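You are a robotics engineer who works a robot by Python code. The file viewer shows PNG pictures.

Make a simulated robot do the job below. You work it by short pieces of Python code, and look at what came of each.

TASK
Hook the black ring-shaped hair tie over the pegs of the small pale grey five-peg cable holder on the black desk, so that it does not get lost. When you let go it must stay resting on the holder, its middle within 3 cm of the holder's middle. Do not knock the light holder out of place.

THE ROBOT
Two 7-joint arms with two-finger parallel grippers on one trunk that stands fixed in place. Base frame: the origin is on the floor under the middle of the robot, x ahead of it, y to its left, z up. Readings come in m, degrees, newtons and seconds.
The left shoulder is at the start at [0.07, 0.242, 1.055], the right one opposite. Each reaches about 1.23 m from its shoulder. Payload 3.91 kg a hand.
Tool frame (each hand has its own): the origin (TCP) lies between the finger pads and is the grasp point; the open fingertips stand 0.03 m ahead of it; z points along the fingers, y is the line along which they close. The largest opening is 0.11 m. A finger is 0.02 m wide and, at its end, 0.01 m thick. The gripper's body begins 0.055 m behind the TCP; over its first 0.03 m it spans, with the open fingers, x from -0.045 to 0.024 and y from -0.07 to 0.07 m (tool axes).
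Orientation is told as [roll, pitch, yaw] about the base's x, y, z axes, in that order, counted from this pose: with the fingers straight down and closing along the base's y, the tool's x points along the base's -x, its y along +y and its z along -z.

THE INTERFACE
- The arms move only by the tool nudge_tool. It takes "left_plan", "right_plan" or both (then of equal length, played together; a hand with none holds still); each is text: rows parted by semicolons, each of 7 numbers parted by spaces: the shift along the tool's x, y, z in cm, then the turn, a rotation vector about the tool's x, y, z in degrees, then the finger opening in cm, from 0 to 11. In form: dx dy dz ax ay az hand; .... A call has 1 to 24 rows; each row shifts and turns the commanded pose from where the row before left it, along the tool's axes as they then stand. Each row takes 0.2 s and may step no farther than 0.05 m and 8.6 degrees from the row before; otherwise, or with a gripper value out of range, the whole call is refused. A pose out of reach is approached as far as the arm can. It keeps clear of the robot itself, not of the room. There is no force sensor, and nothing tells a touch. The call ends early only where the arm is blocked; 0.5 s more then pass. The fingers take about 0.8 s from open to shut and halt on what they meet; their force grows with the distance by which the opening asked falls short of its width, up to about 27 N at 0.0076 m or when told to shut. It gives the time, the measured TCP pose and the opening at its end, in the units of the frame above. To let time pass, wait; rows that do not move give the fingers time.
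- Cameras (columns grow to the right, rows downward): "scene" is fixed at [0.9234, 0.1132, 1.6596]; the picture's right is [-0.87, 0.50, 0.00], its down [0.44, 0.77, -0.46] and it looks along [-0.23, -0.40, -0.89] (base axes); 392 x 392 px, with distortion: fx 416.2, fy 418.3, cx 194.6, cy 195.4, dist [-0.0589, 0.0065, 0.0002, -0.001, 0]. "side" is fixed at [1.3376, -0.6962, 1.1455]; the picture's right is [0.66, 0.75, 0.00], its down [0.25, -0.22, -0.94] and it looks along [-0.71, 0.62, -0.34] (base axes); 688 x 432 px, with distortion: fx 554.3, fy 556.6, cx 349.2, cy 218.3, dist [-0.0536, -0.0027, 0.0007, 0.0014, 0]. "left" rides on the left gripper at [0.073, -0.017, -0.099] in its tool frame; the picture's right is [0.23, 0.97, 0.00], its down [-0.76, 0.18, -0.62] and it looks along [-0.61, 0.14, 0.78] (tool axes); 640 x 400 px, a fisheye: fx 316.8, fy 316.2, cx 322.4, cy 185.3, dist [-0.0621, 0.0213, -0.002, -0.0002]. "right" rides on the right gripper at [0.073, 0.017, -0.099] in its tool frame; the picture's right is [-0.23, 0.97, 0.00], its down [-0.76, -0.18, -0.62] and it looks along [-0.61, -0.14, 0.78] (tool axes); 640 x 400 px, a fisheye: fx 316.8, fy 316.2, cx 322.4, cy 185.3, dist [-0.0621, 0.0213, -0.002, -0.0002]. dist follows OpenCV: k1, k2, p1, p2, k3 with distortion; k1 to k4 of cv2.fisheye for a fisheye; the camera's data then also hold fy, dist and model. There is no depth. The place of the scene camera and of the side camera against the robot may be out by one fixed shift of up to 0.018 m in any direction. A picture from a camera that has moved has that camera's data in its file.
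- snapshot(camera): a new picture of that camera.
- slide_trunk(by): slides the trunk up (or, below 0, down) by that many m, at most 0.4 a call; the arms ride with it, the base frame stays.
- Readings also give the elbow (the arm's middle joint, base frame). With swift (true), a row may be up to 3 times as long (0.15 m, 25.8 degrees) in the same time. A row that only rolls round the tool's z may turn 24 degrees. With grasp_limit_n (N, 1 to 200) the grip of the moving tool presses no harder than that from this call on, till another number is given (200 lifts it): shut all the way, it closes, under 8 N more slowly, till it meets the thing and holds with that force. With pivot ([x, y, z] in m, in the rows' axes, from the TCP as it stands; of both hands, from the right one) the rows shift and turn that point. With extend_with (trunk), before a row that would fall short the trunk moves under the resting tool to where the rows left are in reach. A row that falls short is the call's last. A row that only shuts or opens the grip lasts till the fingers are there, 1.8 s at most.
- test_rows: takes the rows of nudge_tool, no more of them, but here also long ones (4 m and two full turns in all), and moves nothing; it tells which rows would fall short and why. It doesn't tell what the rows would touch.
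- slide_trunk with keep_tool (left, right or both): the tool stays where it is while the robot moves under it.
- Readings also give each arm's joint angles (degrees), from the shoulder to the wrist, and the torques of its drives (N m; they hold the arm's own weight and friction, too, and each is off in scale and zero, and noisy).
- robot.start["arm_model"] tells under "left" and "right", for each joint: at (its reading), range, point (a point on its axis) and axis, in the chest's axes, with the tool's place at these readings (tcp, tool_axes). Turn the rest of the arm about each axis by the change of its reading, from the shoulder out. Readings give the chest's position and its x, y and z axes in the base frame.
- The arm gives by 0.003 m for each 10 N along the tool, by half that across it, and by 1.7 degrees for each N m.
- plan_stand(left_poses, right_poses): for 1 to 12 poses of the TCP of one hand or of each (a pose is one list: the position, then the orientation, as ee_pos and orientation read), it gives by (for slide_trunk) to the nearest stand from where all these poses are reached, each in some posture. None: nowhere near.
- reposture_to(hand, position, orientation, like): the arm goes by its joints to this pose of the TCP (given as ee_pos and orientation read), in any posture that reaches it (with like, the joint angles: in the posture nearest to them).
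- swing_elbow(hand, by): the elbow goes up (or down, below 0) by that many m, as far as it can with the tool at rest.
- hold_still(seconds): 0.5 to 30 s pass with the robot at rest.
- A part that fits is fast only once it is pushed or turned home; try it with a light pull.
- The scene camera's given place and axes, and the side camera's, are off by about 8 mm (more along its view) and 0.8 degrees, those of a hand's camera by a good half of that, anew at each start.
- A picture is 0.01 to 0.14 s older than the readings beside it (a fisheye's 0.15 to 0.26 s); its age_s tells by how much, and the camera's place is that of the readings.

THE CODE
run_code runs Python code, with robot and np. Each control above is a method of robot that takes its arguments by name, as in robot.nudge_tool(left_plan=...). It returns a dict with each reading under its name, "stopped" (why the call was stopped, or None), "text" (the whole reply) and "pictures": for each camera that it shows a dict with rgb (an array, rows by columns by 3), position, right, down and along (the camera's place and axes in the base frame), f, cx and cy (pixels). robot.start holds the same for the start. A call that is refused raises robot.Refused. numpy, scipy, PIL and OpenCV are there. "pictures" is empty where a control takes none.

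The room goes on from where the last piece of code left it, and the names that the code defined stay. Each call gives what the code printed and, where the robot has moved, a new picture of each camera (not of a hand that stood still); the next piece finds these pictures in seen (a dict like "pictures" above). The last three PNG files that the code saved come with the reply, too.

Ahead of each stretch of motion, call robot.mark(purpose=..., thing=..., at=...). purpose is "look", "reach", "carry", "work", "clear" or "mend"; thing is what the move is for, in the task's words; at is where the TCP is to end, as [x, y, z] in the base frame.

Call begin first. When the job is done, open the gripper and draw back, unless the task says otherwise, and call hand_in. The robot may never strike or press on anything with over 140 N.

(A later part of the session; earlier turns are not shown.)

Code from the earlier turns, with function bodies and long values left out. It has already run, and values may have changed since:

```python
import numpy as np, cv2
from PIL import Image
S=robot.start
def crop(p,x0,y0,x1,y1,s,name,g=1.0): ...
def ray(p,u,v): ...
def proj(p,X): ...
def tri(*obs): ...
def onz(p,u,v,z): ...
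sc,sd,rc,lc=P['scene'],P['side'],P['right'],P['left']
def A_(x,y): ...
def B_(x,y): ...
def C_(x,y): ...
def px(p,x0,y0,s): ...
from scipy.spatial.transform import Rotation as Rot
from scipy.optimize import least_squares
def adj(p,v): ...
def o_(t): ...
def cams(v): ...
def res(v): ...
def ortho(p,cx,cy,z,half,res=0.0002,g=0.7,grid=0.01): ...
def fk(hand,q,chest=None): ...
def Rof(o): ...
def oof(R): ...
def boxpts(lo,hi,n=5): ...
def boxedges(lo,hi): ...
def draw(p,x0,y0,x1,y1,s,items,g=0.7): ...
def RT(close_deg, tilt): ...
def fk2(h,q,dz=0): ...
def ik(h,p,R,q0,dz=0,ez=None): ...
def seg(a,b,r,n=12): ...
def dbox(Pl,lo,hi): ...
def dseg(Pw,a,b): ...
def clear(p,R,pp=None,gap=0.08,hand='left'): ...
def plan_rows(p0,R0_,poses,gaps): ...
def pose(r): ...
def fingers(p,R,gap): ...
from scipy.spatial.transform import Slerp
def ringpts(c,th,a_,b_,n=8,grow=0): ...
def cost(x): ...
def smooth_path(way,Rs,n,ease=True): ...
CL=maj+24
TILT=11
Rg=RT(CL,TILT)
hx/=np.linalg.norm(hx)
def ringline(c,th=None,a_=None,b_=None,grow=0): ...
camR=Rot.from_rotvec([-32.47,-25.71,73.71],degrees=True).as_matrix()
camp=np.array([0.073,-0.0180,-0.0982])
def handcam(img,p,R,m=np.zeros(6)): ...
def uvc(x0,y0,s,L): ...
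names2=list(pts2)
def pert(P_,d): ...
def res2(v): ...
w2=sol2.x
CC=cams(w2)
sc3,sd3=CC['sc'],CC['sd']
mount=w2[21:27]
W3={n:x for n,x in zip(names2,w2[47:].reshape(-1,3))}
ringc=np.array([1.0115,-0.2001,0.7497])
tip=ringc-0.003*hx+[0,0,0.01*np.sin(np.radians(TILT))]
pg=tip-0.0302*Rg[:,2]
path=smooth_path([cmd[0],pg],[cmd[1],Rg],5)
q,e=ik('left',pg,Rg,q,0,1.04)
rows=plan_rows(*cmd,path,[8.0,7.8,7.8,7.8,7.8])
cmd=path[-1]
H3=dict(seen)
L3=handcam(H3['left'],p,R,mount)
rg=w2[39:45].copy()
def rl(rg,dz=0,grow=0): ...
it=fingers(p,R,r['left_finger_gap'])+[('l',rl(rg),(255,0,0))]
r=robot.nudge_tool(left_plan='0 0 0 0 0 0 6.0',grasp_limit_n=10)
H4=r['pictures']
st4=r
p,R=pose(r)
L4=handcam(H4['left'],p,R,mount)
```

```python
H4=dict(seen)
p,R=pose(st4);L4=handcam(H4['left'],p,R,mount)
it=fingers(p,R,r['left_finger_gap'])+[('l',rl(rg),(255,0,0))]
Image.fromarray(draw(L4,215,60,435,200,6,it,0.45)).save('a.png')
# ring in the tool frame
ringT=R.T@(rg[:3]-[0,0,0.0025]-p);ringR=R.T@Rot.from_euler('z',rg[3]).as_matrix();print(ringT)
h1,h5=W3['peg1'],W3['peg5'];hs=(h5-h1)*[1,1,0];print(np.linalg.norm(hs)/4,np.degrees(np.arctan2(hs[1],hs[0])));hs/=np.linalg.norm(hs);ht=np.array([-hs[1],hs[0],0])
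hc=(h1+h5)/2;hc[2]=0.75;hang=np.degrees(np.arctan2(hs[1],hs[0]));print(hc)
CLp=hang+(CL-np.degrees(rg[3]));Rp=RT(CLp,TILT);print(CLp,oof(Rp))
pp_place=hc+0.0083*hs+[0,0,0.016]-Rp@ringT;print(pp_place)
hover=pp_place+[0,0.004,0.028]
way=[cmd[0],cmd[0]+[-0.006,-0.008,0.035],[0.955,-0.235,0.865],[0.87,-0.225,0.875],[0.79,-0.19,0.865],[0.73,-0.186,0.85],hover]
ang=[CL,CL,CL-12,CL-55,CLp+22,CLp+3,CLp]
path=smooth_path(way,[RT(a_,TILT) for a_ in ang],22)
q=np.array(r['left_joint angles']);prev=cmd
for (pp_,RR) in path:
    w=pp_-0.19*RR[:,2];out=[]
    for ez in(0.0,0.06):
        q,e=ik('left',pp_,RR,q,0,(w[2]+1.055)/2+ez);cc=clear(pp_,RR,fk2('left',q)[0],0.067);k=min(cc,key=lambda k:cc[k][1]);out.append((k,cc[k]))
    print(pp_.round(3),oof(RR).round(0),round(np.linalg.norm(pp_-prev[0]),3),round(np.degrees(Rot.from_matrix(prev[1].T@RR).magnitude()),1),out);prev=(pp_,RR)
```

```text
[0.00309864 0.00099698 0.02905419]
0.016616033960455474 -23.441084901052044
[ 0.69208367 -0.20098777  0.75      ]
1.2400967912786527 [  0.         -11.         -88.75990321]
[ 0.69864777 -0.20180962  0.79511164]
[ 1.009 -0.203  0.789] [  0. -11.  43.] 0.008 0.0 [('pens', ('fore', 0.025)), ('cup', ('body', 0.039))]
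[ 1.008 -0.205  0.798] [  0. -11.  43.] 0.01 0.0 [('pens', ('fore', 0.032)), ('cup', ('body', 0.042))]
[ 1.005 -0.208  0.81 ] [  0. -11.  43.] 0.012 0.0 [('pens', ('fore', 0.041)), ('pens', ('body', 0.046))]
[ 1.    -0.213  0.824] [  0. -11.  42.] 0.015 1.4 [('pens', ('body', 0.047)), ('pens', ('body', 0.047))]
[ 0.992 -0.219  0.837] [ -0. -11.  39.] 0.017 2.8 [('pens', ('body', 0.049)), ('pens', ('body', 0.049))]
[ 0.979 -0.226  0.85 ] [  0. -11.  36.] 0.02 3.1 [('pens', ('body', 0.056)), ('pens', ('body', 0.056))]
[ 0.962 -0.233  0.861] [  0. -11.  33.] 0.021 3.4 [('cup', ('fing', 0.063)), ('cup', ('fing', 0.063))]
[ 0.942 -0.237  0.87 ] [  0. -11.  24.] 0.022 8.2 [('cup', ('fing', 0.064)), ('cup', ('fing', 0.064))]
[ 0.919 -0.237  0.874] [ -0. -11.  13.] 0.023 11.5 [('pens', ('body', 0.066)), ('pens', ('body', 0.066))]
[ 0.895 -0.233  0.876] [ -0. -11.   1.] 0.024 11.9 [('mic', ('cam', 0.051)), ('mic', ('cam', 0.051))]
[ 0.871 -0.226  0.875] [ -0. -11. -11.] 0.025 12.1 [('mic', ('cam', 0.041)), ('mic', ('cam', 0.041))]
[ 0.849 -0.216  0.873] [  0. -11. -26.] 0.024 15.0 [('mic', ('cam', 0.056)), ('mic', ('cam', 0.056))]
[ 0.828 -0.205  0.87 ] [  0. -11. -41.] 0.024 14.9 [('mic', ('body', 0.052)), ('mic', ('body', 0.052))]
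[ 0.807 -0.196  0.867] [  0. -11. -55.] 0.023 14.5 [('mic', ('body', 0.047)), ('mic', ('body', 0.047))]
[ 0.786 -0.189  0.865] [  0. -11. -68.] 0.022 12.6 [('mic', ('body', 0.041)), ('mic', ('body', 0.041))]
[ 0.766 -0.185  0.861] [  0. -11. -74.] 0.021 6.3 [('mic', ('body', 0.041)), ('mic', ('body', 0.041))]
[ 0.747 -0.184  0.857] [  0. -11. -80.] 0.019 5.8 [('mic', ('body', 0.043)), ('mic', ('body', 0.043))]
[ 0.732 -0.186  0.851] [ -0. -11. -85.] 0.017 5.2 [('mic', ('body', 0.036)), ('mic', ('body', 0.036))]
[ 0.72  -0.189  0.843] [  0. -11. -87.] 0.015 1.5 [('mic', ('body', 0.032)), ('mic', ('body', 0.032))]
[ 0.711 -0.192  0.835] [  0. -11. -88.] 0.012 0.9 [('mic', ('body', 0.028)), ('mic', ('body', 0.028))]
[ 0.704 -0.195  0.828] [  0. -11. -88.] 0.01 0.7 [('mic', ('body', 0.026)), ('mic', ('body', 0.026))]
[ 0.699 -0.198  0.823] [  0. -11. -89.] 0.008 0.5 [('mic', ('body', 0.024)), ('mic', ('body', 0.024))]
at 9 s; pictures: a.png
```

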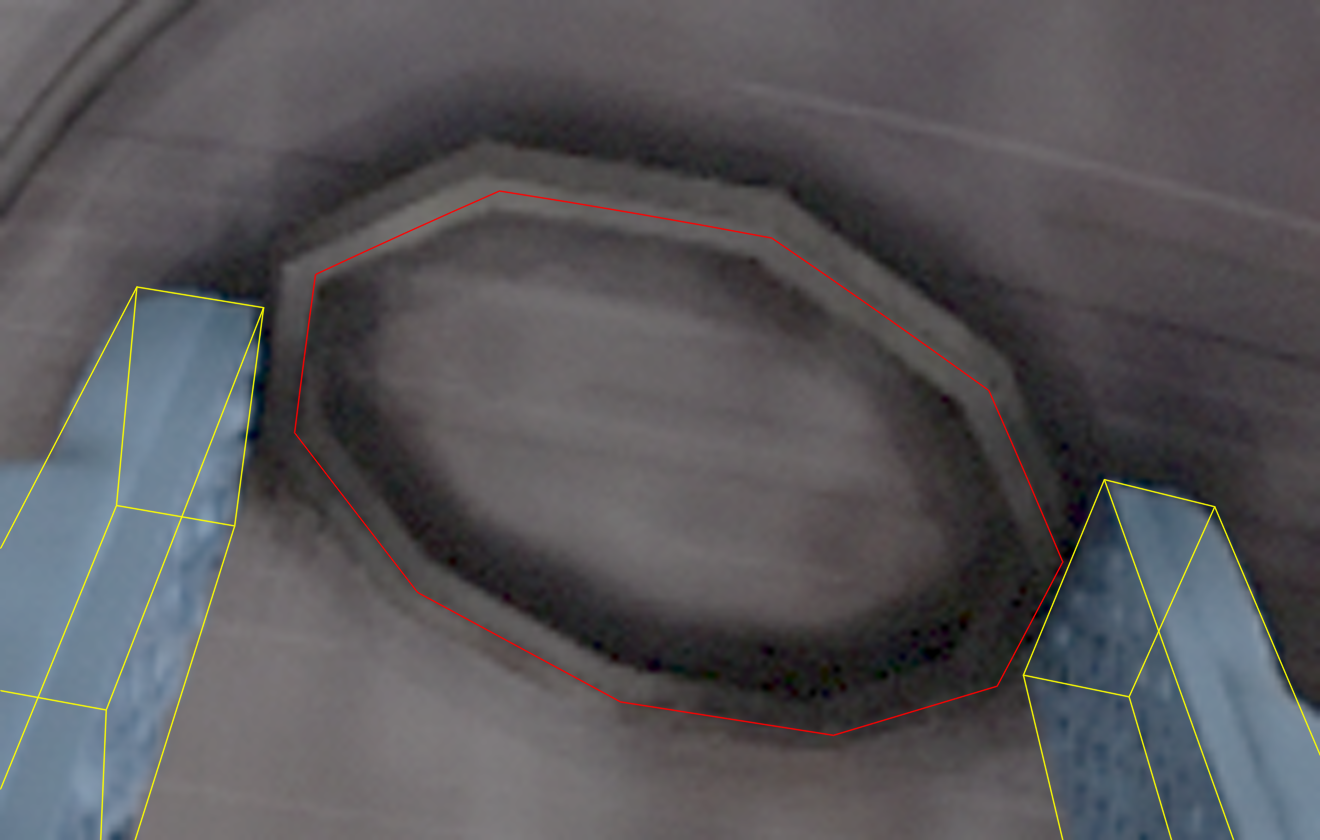

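```python
hover=pp_place+[0,0.005,0.025]
way=[cmd[0],cmd[0]+[-0.006,-0.008,0.035],[0.96,-0.228,0.86],[0.87,-0.21,0.87],[0.79,-0.186,0.86],[0.73,-0.186,0.845],hover]
N=24
pos=[x[0] for x in smooth_path(way,[Rg]*7,N)]
wts=np.array([0,0,2,4.5,7,8,8,8,8,8,8,8,8,8,8,8,8,7.5,6,4.5,3,1.5,0.5,0]);fr=np.cumsum(wts)/wts.sum()
path=[(pos[i],RT(CL+(CLp-CL)*fr[i],TILT)) for i in range(N)]
q=np.array(r['left_joint angles']);prev=cmd;mn_=1
for (pp_,RR) in path:
    w=pp_-0.19*RR[:,2]
    q,e=ik('left',pp_,RR,q,0,(w[2]+1.055)/2+0.03);cc=clear(pp_,RR,fk2('left',q)[0],0.067);k=min(cc,key=lambda k:cc[k][1]);mn_=min(mn_,cc[k][1])
    print(pp_.round(3),oof(RR).round(0),round(np.degrees(Rot.from_matrix(prev[1].T@RR).magnitude()),1),k,cc[k]);prev=(pp_,RR)
rows=plan_rows(*cmd,path,[6.0]*N)
t=robot.test_rows(left_plan=rows)['text'];print(t,mn_)
if mn_>0.022 and 'every row is in reach' in t:
    robot.mark(purpose='carry',thing='black hair tie',at=[float(x) for x in pp_place.round(3)])
    r=robot.nudge_tool(left_plan=rows);cmd=path[-1];print(r['text']);print(cmd[0],oof(cmd[1]))
```

```text
[ 1.009 -0.203  0.788] [  0. -11.  43.] 0.0 pens ('fore', 0.034)
[ 1.008 -0.205  0.796] [  0. -11.  43.] 0.0 pens ('fore', 0.041)
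[ 1.006 -0.207  0.807] [  0. -11.  41.] 2.0 pens ('body', 0.045)
[ 1.003 -0.211  0.818] [  0. -11.  37.] 4.5 pens ('body', 0.045)
[ 0.996 -0.215  0.831] [  0. -11.  30.] 7.0 pens ('body', 0.046)
[ 0.986 -0.221  0.843] [ -0. -11.  22.] 8.0 pens ('body', 0.049)
[ 0.972 -0.226  0.854] [  0. -11.  14.] 8.0 pens ('body', 0.053)
[ 0.955 -0.228  0.862] [  0. -11.   6.] 8.0 pens ('body', 0.057)
[ 0.936 -0.228  0.868] [  0. -11.  -2.] 8.0 pens ('body', 0.055)
[ 0.916 -0.224  0.871] [ -0. -11. -10.] 8.0 pens ('body', 0.052)
[ 0.894 -0.218  0.871] [ -0. -11. -18.] 8.0 pens ('body', 0.05)
[ 0.873 -0.211  0.87 ] [  0. -11. -26.] 8.0 pens ('body', 0.05)
[ 0.852 -0.203  0.868] [  0. -11. -34.] 8.0 pens ('body', 0.054)
[ 0.832 -0.197  0.866] [  0. -11. -42.] 8.0 mic ('body', 0.061)
[ 0.812 -0.191  0.863] [  0. -11. -50.] 8.0 mic ('body', 0.055)
[ 0.793 -0.186  0.86 ] [  0. -11. -58.] 8.0 mic ('body', 0.043)
[ 0.774 -0.184  0.858] [  0. -11. -66.] 8.0 mic ('body', 0.039)
[ 0.756 -0.183  0.854] [  0. -11. -73.] 7.5 mic ('body', 0.041)
[ 0.741 -0.184  0.85 ] [  0. -11. -79.] 6.0 mic ('body', 0.041)
[ 0.728 -0.186  0.844] [ -0. -11. -84.] 4.5 mic ('body', 0.035)
[ 0.718 -0.189  0.837] [  0. -11. -87.] 3.0 mic ('body', 0.032)
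[ 0.71  -0.192  0.83 ] [  0. -11. -88.] 1.5 mic ('body', 0.029)
[ 0.703 -0.195  0.825] [  0. -11. -89.] 0.5 mic ('body', 0.027)
[ 0.699 -0.197  0.82 ] [  0. -11. -89.] 0.0 mic ('body', 0.025)
every row is in reach 0.025
time_s: 14.6
left_ee_pos: [0.6989, -0.197, 0.8199]
left_orientation: [-0.2, -10.8, -88.6]
left_finger_gap: 0.067
left_joint angles: [95.3, 13.0, -100.7, 98.1, 94.4, -68.9, -4.7]
left_joint torques: [52.64, 0.4, 19.8, -2.46, -0.29, -0.37, -0.34]
left_elbow: [0.6051, 0.3274, 1.0969]
right_ee_pos: [0.6063, -0.4357, 0.9542]
right_orientation: [0.1, 0.0, 0.0]
right_finger_gap: 0.1102
right_joint angles: [59.4, 72.0, -43.0, 122.5, -88.7, 109.5, -133.1]
right_joint torques: [37.46, 13.25, 17.27, 1.53, -0.39, 0.03, -0.12]
right_elbow: [0.2467, -0.748, 0.9829]
left joints allow a turn about the tool's z of: [160.0, -180.0]
trunk travel left (down, up): [-0.5, 0.44]
chest position: [0.0092, -0.0044, 1.0565]
chest axes: [[1.0, 0.0001, -0.0091], [-0.0001, 1.0, 0.0042], [0.0091, -0.0042, 0.9999]]
[ 0.69864777 -0.19680962  0.82011164] [  0.         -11.         -88.75990321]
at 15 s; pictures: scene, left, side
```

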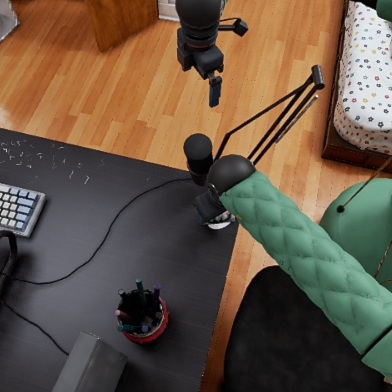

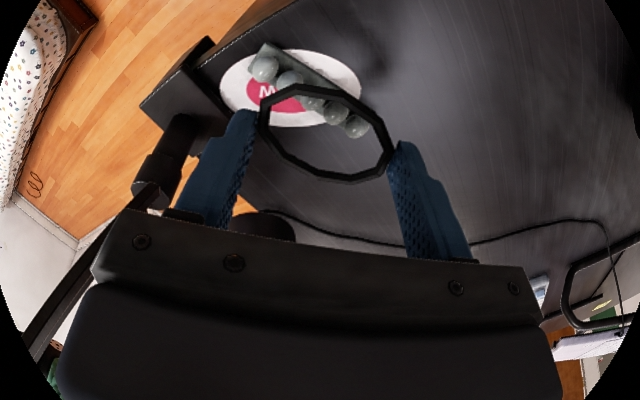

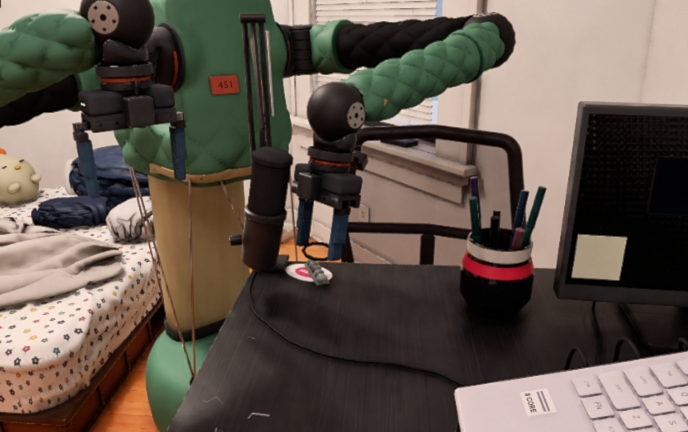

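```python
st5=r;H5=dict(seen)
H5['left']=robot.snapshot(camera='left')['pictures']['left'];H5['side']=robot.snapshot(camera='side')['pictures']['side']
P5=(0.5*(pose(st5)[0]+cmd[0]),Slerp([0,1],Rot.from_matrix([pose(st5)[1],cmd[1]]))(0.5).as_matrix())
L5=handcam(H5['left'],*P5,mount)
crop(L5,235,30,410,195,7,'a.png',0.7)
p,R=P5
def heldring(p,R,dz=0,grow=0):
    Q=ringpts(np.zeros(3),0,rg[4],rg[5],4,grow)+[0,0,dz];Q=np.r_[Q,Q[:1]];return (Q@ringR.T+ringT)@R.T+p
pegs=[h1+(h5-h1)*i/4 for i in range(5)]
it=fingers(p,R,0.067)+[('l',heldring(p,R),(255,0,0))]+[('c',x,0.007) for x in pegs]
Image.fromarray(draw(L5,235,30,410,195,7,it,0.7)).save('b.png')
Image.fromarray(draw(sd3|{'rgb':H5['side']['rgb']},280,220,360,295,13,it,0.7)).save('c.png')
```

```text
at 15 s; pictures: a.png, b.png, c.png
```

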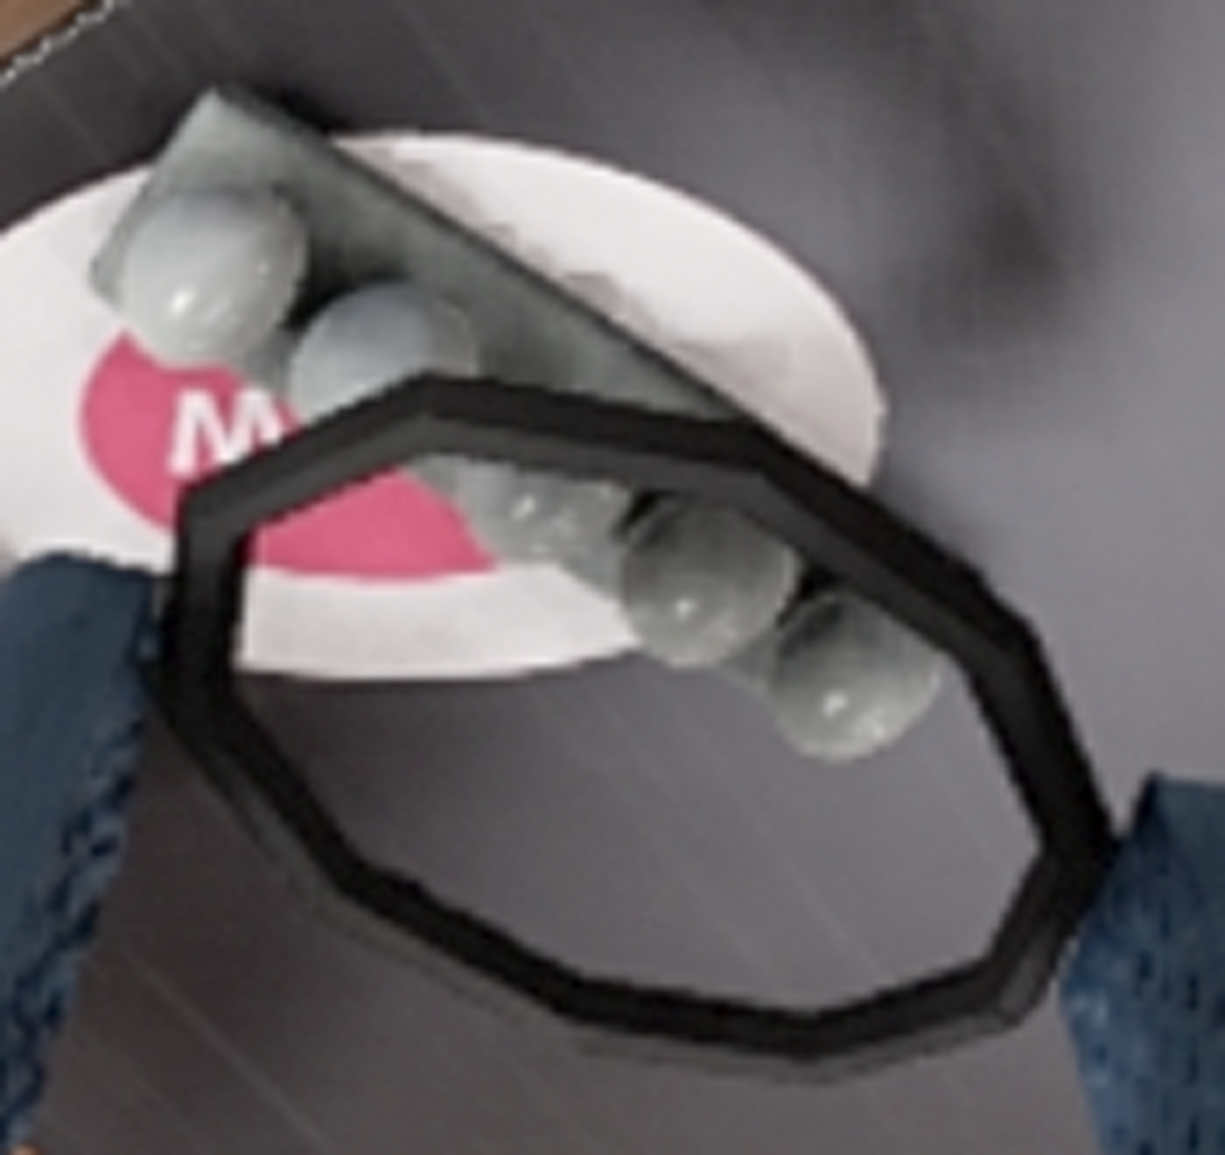

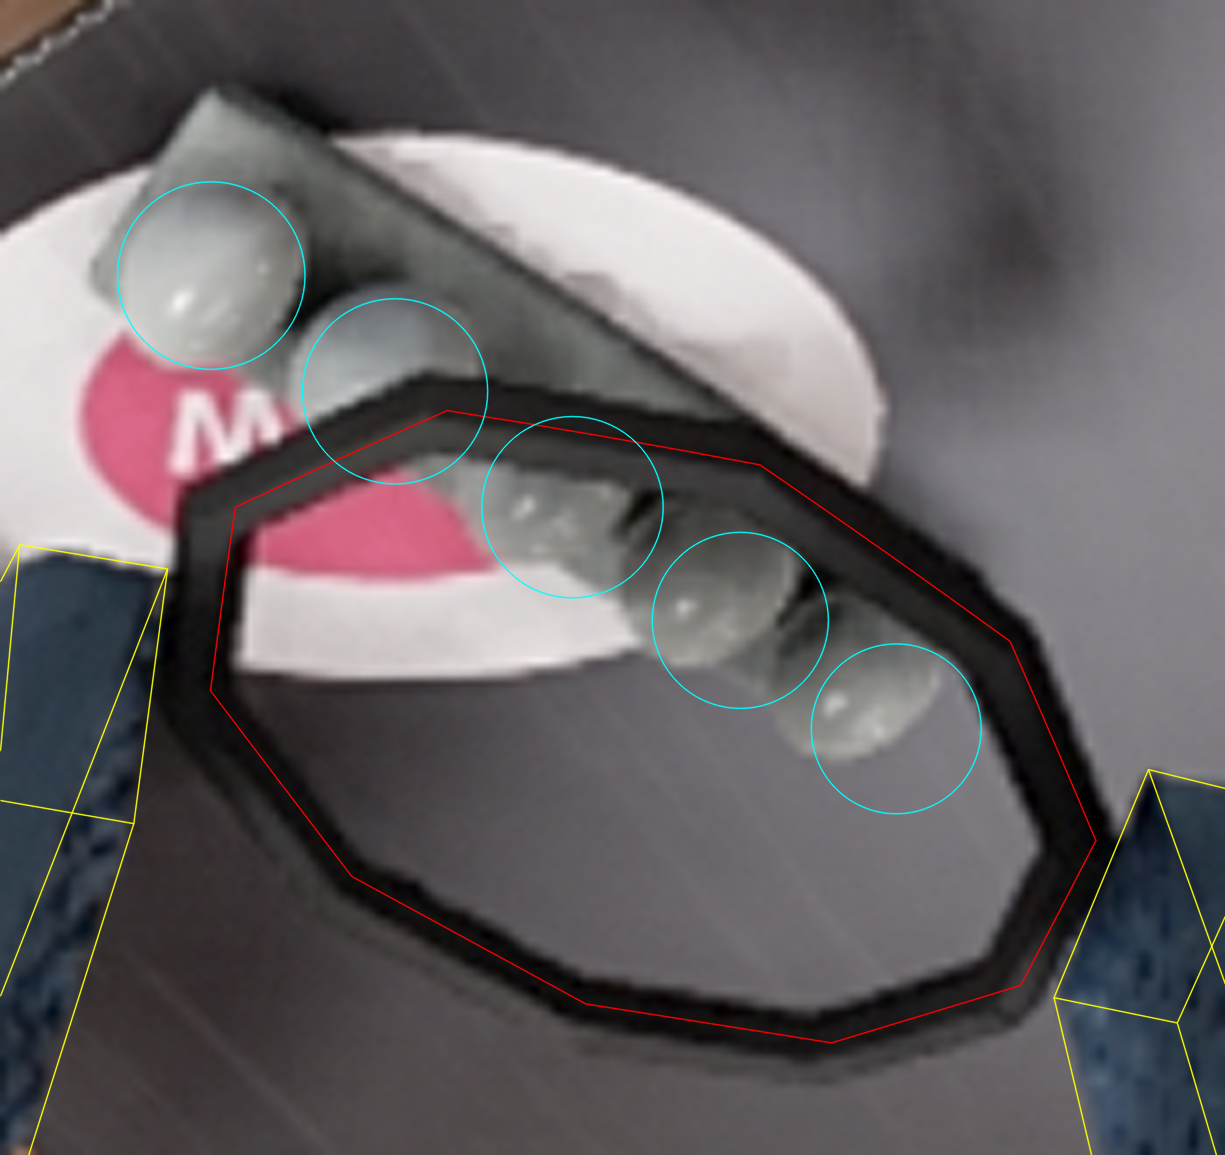

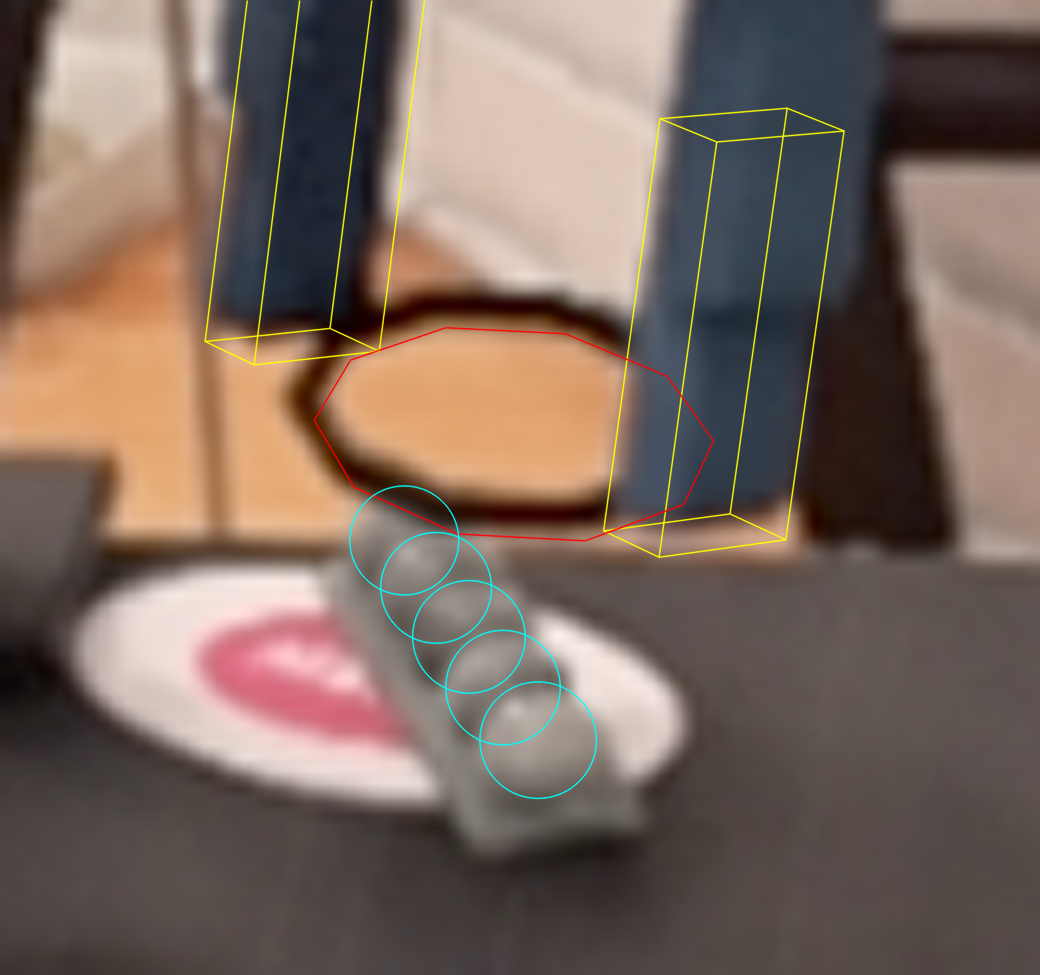

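```python
l5=px(L5,235,30,7);s5=px(sd,280,220,13);scz=px(sc,185,180,14)
pegL={0:l5(213,277)[1:],1:l5(385,373)[1:],3:l5(710,582)[1:],4:l5(853,678)[1:]};radL={0:92/7,1:93/7,3:87/7,4:85/7}
pegS={4:s5(545,735)[1:],0:s5(405,558)[1:]}
pegC={0:scz(660,515)[1:],1:scz(556,520)[1:],2:scz(462,528)[1:],3:scz(362,540)[1:],4:scz(260,548)[1:]}
pegR={0:C_(420,285)[1:],1:C_(400,335)[1:],2:C_(380,383)[1:]}
vH=uvc(235,30,7,[(1012,998),(1082,850),(1000,645),(752,478),(430,428),(218,515),(200,700),(345,888),(572,1018),(818,1052)])
names3=[n for n in names2 if not n.startswith('peg')]
def res3(v):
    nb=len(w2);r=list(res2(v[:nb]));C=cams(v);m=v[21:27];e=v[nb:]
    Pe=pert(P5,e[:6]);Le=handcam(L5,*Pe,m);c0=e[6:9];th,sp,rad=e[9:12];rT=e[12:15];rR=Rot.from_rotvec(e[15:18]).as_matrix()@ringR
    pg_=[c0+(i-2)*sp*np.array([np.cos(th),np.sin(th),0]) for i in range(5)]
    for i,u in pegL.items():
        r+=list((proj(Le,pg_[i])[0]-u)/0.5)+[(rad*316.5/np.linalg.norm(pg_[i]-Le['position'])-radL[i])/0.4]
    for i,u in pegS.items(): r+=list((proj(C['sd'],pg_[i])[0]-u)/(0.4 if i==4 else 0.8))
    for i,u in pegC.items(): r+=list((proj(C['sc'],pg_[i])[0]-u)/0.6)
    for i,u in pegR.items(): r+=list((proj(C['rc'],pg_[i])[0]-u)/0.9)
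    rgv=v[39:45];V=(ringpts(np.array([0,0,0.002]),0,rgv[4],rgv[5],1)@rR.T+rT)@Pe[1].T+Pe[0]
    r+=list(((proj(Le,V)-vH)/1.0).ravel())
    ctr=Pe[0]+Pe[1]@rT
    r+=list((proj(C['sd'],ctr)[0]-(proj(sd3,P5[0]+P5[1]@ringT)[0]+[-0.5,-1.8]))/0.3)
    r+=list(e[:3]/.0007)+list(e[3:6]/.003)+list((rT-ringT)/0.001)+list(e[15:18]/0.03)
    return np.array(r)
v0=np.r_[w2,np.zeros(6),hc[0],hc[1],0.761,np.radians(hang),0.016,0.007,ringT,0,0,0]
sol3=least_squares(res3,v0,loss='soft_l1',x_scale=0.003);w3=sol3.x;e=w3[len(w2):]
sg=np.sqrt(np.diag(np.linalg.inv(sol3.jac.T@sol3.jac)))[len(w2):]
print('pose',e[:6].round(4));print('holder',e[6:12].round(5),np.degrees(e[9]),sg[6:12].round(4));print('ringT',e[12:15].round(4),np.degrees(e[15:18]).round(1));print('ring',w3[39:45].round(4),'mount',w3[21:27].round(4))
print(res3(w3)[len(res2(w2)):].round(1))
Le=handcam(L5,*pert(P5,e[:6]),w3[21:27])
for z in(0.752,0.753,0.754,0.755):
    a1=onz(Le,*l5(213,92)[1:],z);a2=onz(Le,*l5(92,272)[1:],z)
    u=np.array([np.cos(e[9]),np.sin(e[9]),0]);w_=np.array([-u[1],u[0],0])
    print(z,[(round(float((x-e[6:9])@u),4),round(float((x-e[6:9])@w_),4)) for x in(a1,a2)])
Image.fromarray(ortho(Le,0.692,-0.2,e[8],0.05,res=0.0001,g=.7)).save('a.png')
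```

```text
pose [ 0.0002  0.0002  0.0012  0.0005 -0.0008  0.0002]
holder [ 0.69057 -0.20048  0.75987 -0.40425  0.01563  0.00704] -23.161912311260952 [0.0007 0.0009 0.0012 0.009  0.0002 0.0001]
ringT [0.0033 0.0002 0.029 ] [0.3 0.2 0.1]
ring [ 1.0114 -0.2001  0.7548  1.8969  0.0335  0.0235] mount [ 0.0017 -0.0006 -0.0006  0.0005 -0.0037  0.0051]
[-0.  -0.8  0.4  0.2  1.2 -0.4 -0.1 -0.3  0.1  1.  -0.1 -0.2 -2.3  1.2
 -0.  -2.2 -1.1 -1.2  0.2 -0.5  0.4 -0.2  1.2 -0.4  2.2 -0.1 -0.3  1.1
  0.3  0.   0.8 -0.7 -0.2 -0.2  0.6  0.3  0.   1.1 -0.6 -0.3  0.3 -0.9
  0.1  0.6 -0.8  0.4 -1.1  0.1  0.1 -0.3  0.3  0.3  2.2  1.6  0.3  0.3
  1.7  0.2 -0.3  0.1  0.2 -0.8 -0.   0.2  0.1  0. ]
0.752 [(-0.0388, 0.0093), (-0.0385, -0.0099)]
0.753 [(-0.0389, 0.0098), (-0.0386, -0.0093)]
0.754 [(-0.039, 0.0102), (-0.0386, -0.0087)]
0.755 [(-0.039, 0.0107), (-0.0387, -0.0081)]
at 15 s; pictures: a.png
```

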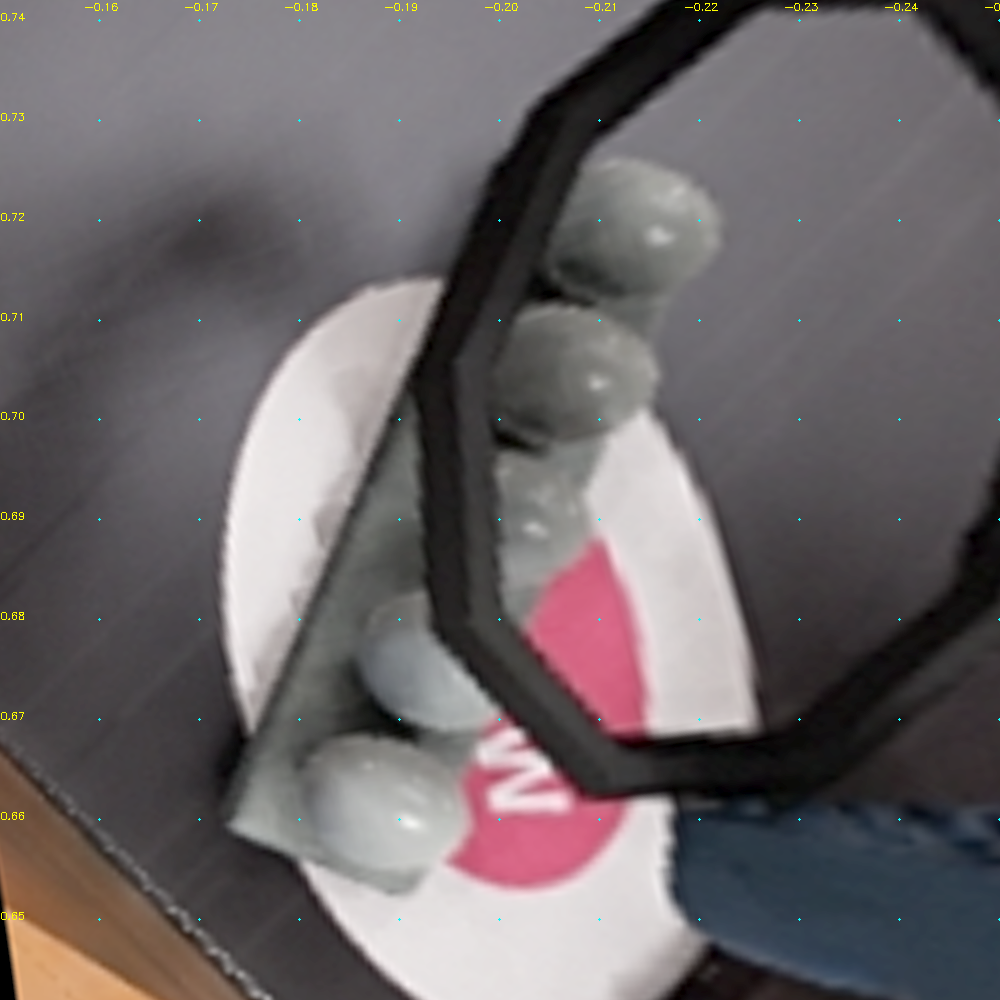

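```python
nb=len(w2);e=w3[nb:];mount=w3[21:27];CC=cams(w3);sc3,sd3=CC['sc'],CC['sd']
c0=e[6:9].copy();hth=e[9];sp=e[10];rad=e[11]
Hh=Rot.from_euler('z',hth).as_matrix();hs,ht=Hh[:,0],Hh[:,1]
ringT=e[12:15].copy();ringR2=Rot.from_rotvec(e[15:18]).as_matrix()@ringR
balls=np.array([c0+(i-2)*sp*hs for i in range(5)])
Pfit=pert(P5,e[:6]);dP=Pfit[0]-cmd[0];dR=Pfit[1]@cmd[1].T;print(dP,Rot.from_matrix(dR).as_rotvec(degrees=True))
rt=0.0028
Q0=ringpts(np.zeros(3),0,0.0335,0.0235,20)
def ring_pose(s,t,z,pitch):
    # ring's +major axis along the holder's +s, far end down by pitch
    Rr=Hh@Rot.from_euler('y',pitch,degrees=True).as_matrix();return c0*[1,1,0]+s*hs+t*ht+[0,0,z],Rr
print((Pfit[1]@ringR2).round(3))
def tool_for(c,Rr):
    R=Rr@ringR2.T;return c-R@ringT,R
def gaps_(c,Rr,gap=0.067):
    Q=Q0@Rr.T+c
    d=[round(float(np.linalg.norm(Q-b_,axis=1).min()-rad-rt)*1e3,1) for b_ in balls]
    Lq=(Q-c0)@Hh;db=dbox(Lq,[-0.039,-0.0095,-0.0102],[0.039,0.0095,-0.0071]).min()-rt
    p,R=tool_for(c,Rr);fd=[];zl=[]
    for sg in(-1,1):
        lo=[-0.01,min(sg*gap/2,sg*(gap/2+0.01)),-0.02];hi=[0.01,max(sg*gap/2,sg*(gap/2+0.01)),0.0303]
        fd.append(round(float(dbox((balls-p)@R,lo,hi).min()-rad)*1e3,1));zl.append(round(float((boxpts(lo,hi,2)@R.T+p)[:,2].min()),4))
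    return d,round(db*1e3,1),'fing',fd,zl
for s_,z_,pi_ in[(0.0092,0.7606,10),(0.0092,0.7615,10),(0.0097,0.762,9),(0.0097,0.7625,8),(0.011,0.766,9),(0.011,0.770,9)]:
    c,Rr=ring_pose(s_,0,z_,pi_);p,R=tool_for(c,Rr)
    q,_=ik('left',p,R,np.array(st5['left_joint angles']),0,1.09)
    print(s_,z_,pi_,gaps_(c,Rr),{k:v_ for k,v_ in clear(p,R,fk2('left',q)[0],0.078).items() if v_[1]<0.06},p.round(4),oof(R).round(1))
```

```text
[0.00034508 0.00010955 0.0011165 ] [0.12747899 0.05576078 0.07521904]
[[ 0.916  0.402  0.007]
 [-0.402  0.916 -0.007]
 [-0.01   0.004  1.   ]]
0.0092 0.7606 10 ([0.1, -0.1, 10.9, 11.8, 1.2], np.float64(-0.3), 'fing', [4.6, 6.5], [0.7636, 0.752]) {'mic': ('body', 0.019), 'boom': ('fing', 0.028)} [ 0.7033 -0.2037  0.7895] [ -8.8  -7.  -86.8]
0.0092 0.7615 10 ([0.7, 0.5, 11.0, 11.8, 0.8], np.float64(0.6), 'fing', [4.9, 6.3], [0.7645, 0.7529]) {'mic': ('body', 0.019), 'boom': ('fing', 0.028)} [ 0.7033 -0.2037  0.7904] [ -8.8  -7.  -86.8]
0.0097 0.762 9 ([0.9, 0.2, 10.9, 12.0, 1.0], np.float64(1.7), 'fing', [5.1, 6.7], [0.7645, 0.754]) {'mic': ('body', 0.019), 'boom': ('fing', 0.028)} [ 0.7033 -0.2037  0.791 ] [ -7.9  -7.4 -86.9]
0.0097 0.7625 8 ([0.8, 0.2, 11.0, 12.0, 0.9], np.float64(2.8), 'fing', [5.0, 6.6], [0.7644, 0.7551]) {'mic': ('body', 0.019), 'boom': ('fing', 0.028)} [ 0.7028 -0.2035  0.7915] [ -6.9  -7.8 -87. ]
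0.011 0.766 9 ([4.8, 2.8, 11.7, 12.9, 1.9], np.float64(5.9), 'fing', [6.7, 7.7], [0.7685, 0.758]) {'mic': ('body', 0.018), 'boom': ('fing', 0.029)} [ 0.7045 -0.2042  0.795 ] [ -7.9  -7.4 -86.9]
0.011 0.77 9 ([8.1, 6.4, 13.7, 13.9, 3.0], np.float64(9.8), 'fing', [9.5, 8.6], [0.7725, 0.762]) {'mic': ('body', 0.018), 'boom': ('fing', 0.029)} [ 0.7045 -0.2042  0.799 ] [ -7.9  -7.4 -86.9]
at 15 s; pictures: none, as the robot has not moved
```

```python
def cmd_for(s_,t_,z_,pi_):
    p,R=tool_for(*ring_pose(s_,t_,z_,pi_));return p-dP,dR.T@R
tg=cmd_for(0.011,0,0.766,9);mid=cmd_for(0.011,0.0005,0.776,8);fin=cmd_for(0.0094,0,0.7613,10)
path=smooth_path([cmd[0],mid[0],tg[0]],[cmd[1],mid[1],tg[1]],7)
for p,R in path:
    p2,R2=p+dP,dR@R;print(gaps_(p2+R2@ringT,R2@ringR2),clear(p2,R2,None,0.067)['mic'])
rows=plan_rows(*cmd,path,[6.0]*7)
robot.mark(purpose='carry',thing='black hair tie',at=[float(x) for x in fin[0].round(3)])
r=robot.nudge_tool(left_plan=rows);cmd=path[-1];print(r['text']);print(cmd[0],oof(cmd[1]))
```

```text
([22.0, 22.0, 25.2, 24.7, 20.5], np.float64(33.7), 'fing', [22.0, 26.4], [0.7882, 0.7869]) ('body', 0.024)
([19.8, 19.4, 23.0, 22.3, 16.9], np.float64(29.4), 'fing', [20.1, 22.6], [0.7857, 0.7825]) ('body', 0.022)
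([17.0, 16.1, 20.3, 19.6, 12.5], np.float64(24.0), 'fing', [17.6, 18.0], [0.7825, 0.7767]) ('body', 0.019)
([13.7, 12.4, 17.6, 16.9, 7.8], np.float64(17.9), 'fing', [14.5, 13.2], [0.7788, 0.7703]) ('body', 0.018)
([9.9, 8.2, 14.7, 14.8, 4.4], np.float64(12.5), 'fing', [10.9, 10.0], [0.7744, 0.7648]) ('body', 0.018)
([6.6, 4.7, 12.7, 13.5, 2.5], np.float64(8.4), 'fing', [8.1, 8.3], [0.7707, 0.7605]) ('body', 0.018)
([4.8, 2.8, 11.7, 12.9, 1.9], np.float64(5.9), 'fing', [6.7, 7.7], [0.7685, 0.758]) ('body', 0.018)
time_s: 16.5
left_ee_pos: [0.7055, -0.2039, 0.7951]
left_orientation: [-7.5, -7.6, -87.0]
left_finger_gap: 0.067
left_joint angles: [93.2, 10.7, -100.5, 92.5, 100.9, -73.0, -8.3]
left_joint torques: [48.55, -0.37, 18.61, -2.29, 0.38, -0.67, -0.26]
left_elbow: [0.6072, 0.309, 1.0772]
right_ee_pos: [0.6063, -0.4358, 0.9547]
right_orientation: [0.1, 0.0, 0.0]
right_finger_gap: 0.1102
right_joint angles: [60.1, 71.9, -43.1, 122.4, -88.3, 109.9, -133.0]
right_joint torques: [34.67, 12.23, 16.84, 2.0, -0.58, -0.15, -0.25]
right_elbow: [0.2497, -0.7505, 0.981]
left joints allow a turn about the tool's z of: [160.0, -210.0]
trunk travel left (down, up): [-0.5, 0.44]
chest position: [0.0094, -0.0047, 1.0503]
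chest axes: [[1.0, 0.0, -0.0091], [0.0001, 1.0, 0.0043], [0.0091, -0.0043, 0.9999]]
[ 0.70410565 -0.20431934  0.79385381] [ -7.80533504  -7.53270247 -86.96407534]
at 16 s; pictures: scene, left, side
```

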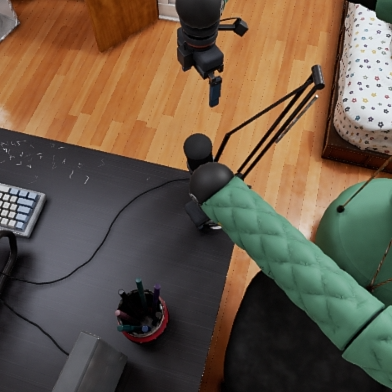

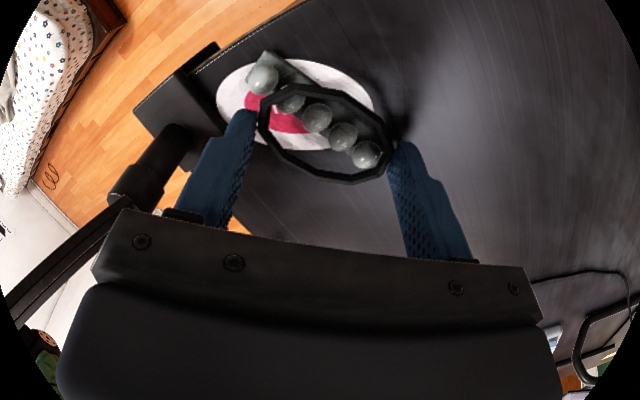

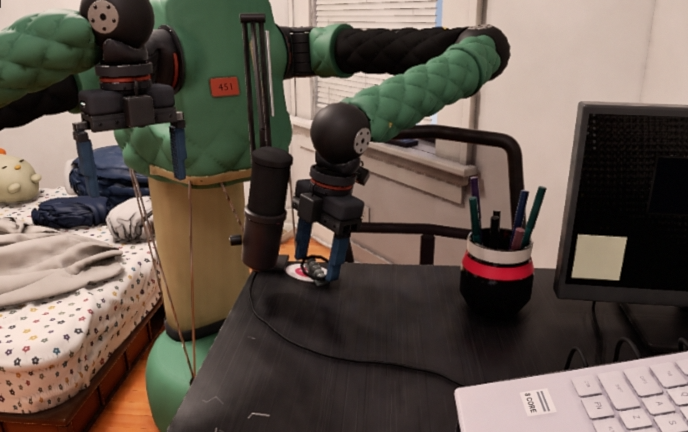

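```python
st6=r;H6=dict(seen)
H6['left']=robot.snapshot(camera='left')['pictures']['left'];H6['side']=robot.snapshot(camera='side')['pictures']['side']
ringR=ringR2
P6=(0.5*(pose(st6)[0]+cmd[0])+dP,dR@Slerp([0,1],Rot.from_matrix([pose(st6)[1],cmd[1]]))(0.5).as_matrix())
L6=handcam(H6['left'],*P6,mount)
crop(L6,235,35,410,195,7,'a.png',0.6)
p,R=P6
it=fingers(p,R,0.067)+[('l',heldring(p,R),(255,0,0))]+[('c',x,0.007) for x in balls]
Image.fromarray(draw(L6,235,35,410,195,7,it,0.6)).save('b.png')
im1=draw(sd3|{'rgb':H6['side']['rgb']},285,240,350,295,11,it,0.6);im2=draw(sd3|{'rgb':H6['side']['rgb']},285,240,350,295,11,[],0.6)
Image.fromarray(np.hstack([im1,im2])).save('c.png')
```

```text
at 16 s; pictures: a.png, b.png, c.png
```

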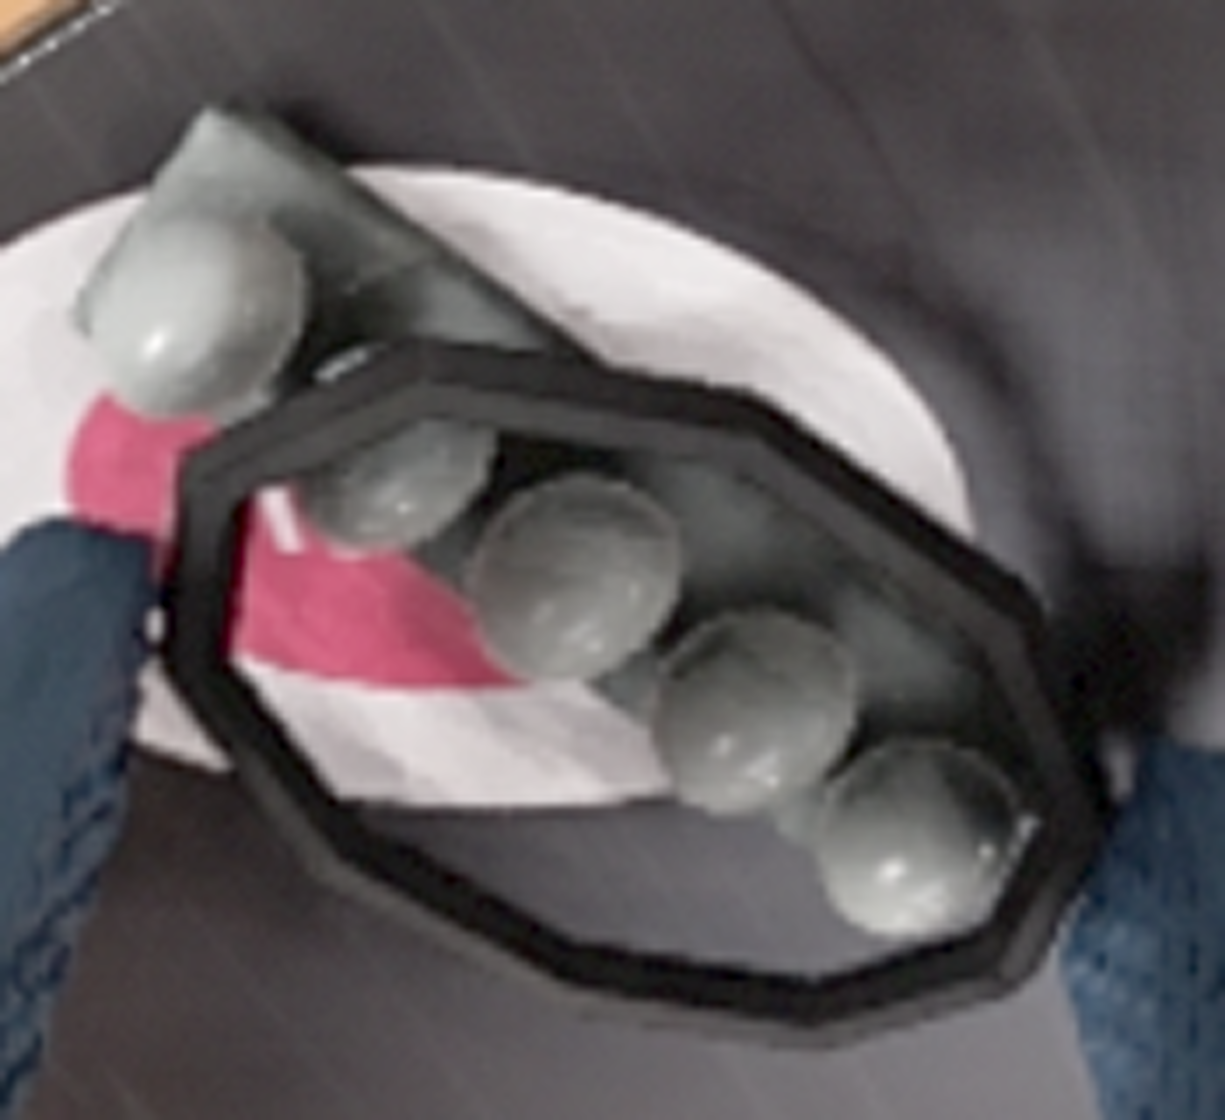

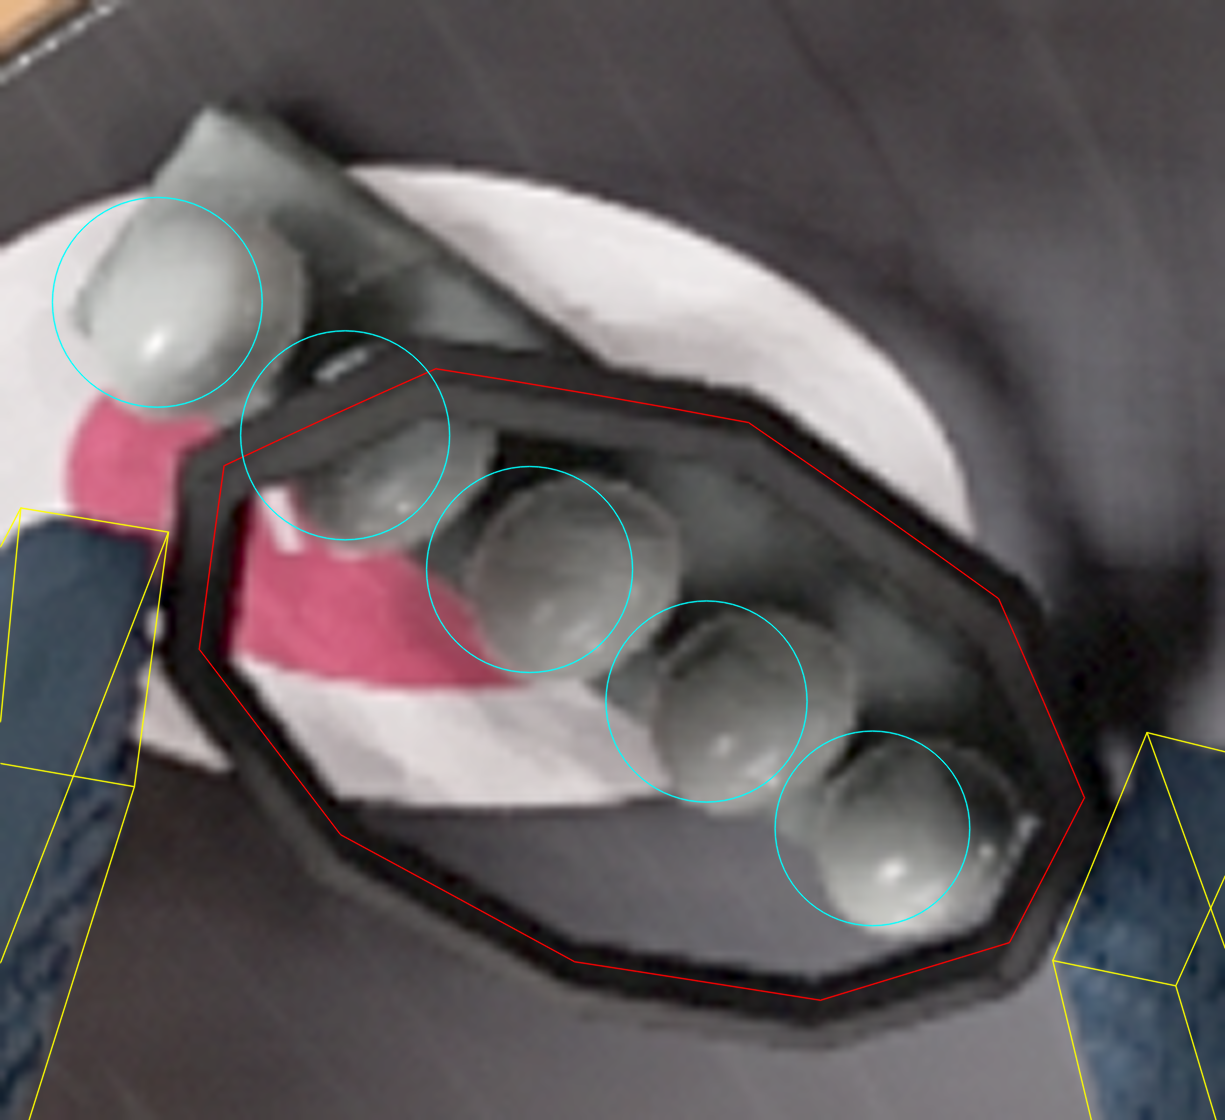

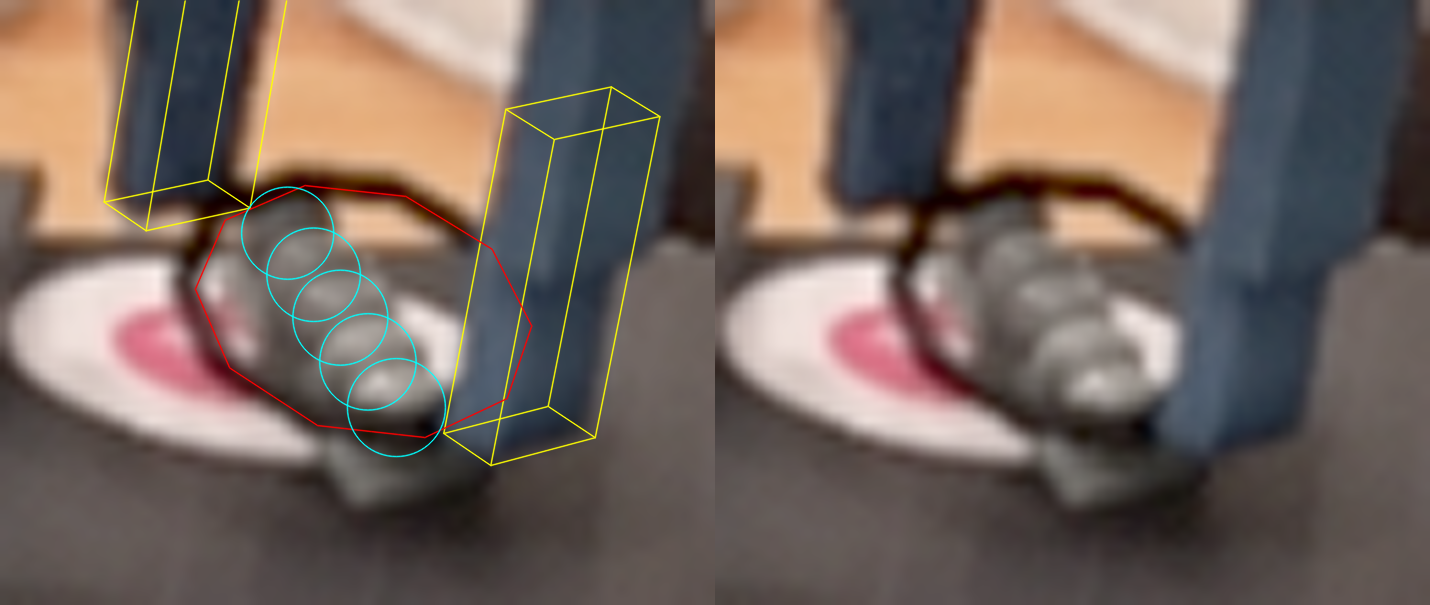

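```python
Le=handcam(L5,*Pfit,mount)
o1=ortho(Le,0.685,-0.2,0.75,0.06,res=0.0002,g=.7);o2=ortho(L6,0.685,-0.2,0.75,0.06,res=0.0002,g=.7)
Image.fromarray(np.hstack([o1,o2])).save('a.png')
ims=[draw(sd3|{'rgb':h['side']['rgb']},300,255,345,295,10,[],0.6) for h in(S['pictures'],H5,H6)]
for im in ims:
    for gx in range(0,450,50): cv2.line(im,(gx,385),(gx,399),(255,255,0),1)
    for gy in range(0,400,50): cv2.line(im,(0,gy),(12,gy),(255,255,0),1)
Image.fromarray(np.hstack(ims)).save('b.png')
print(robot.snapshot(camera='left')['text'])
pp,t,T=fk('left',st6['left_joint angles'],(np.array(st6['chest position']),np.array(st6['chest axes']).T));print(t,st6['left_ee_pos'])
pp,t,T=fk('left',st5['left_joint angles'],(np.array(st5['chest position']),np.array(st5['chest axes']).T));print(t,st5['left_ee_pos'])
for hh,st in((H5,st5),(H6,st6)):
    Lc=hh['left'];C=np.c_[Lc['right'],Lc['down'],Lc['along']];Rr=C@camR.T;print(Lc['position']-Rr@camp,oof(Rr),Lc['age_s'])
```

```text
taken
[ 0.69705148 -0.20283938  0.80183723] [0.7055, -0.2039, 0.7951]
[ 0.69105583 -0.19533514  0.82758614] [0.6989, -0.197, 0.8199]
[ 0.70091073 -0.19896041  0.82045716] [-8.14287592e-02 -1.09684950e+01 -8.88252712e+01] 0.189
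[ 0.70615814 -0.20376657  0.79460162] [ -7.5587034   -7.58637118 -87.09478907] 0.2
at 16 s; pictures: a.png, b.png
```

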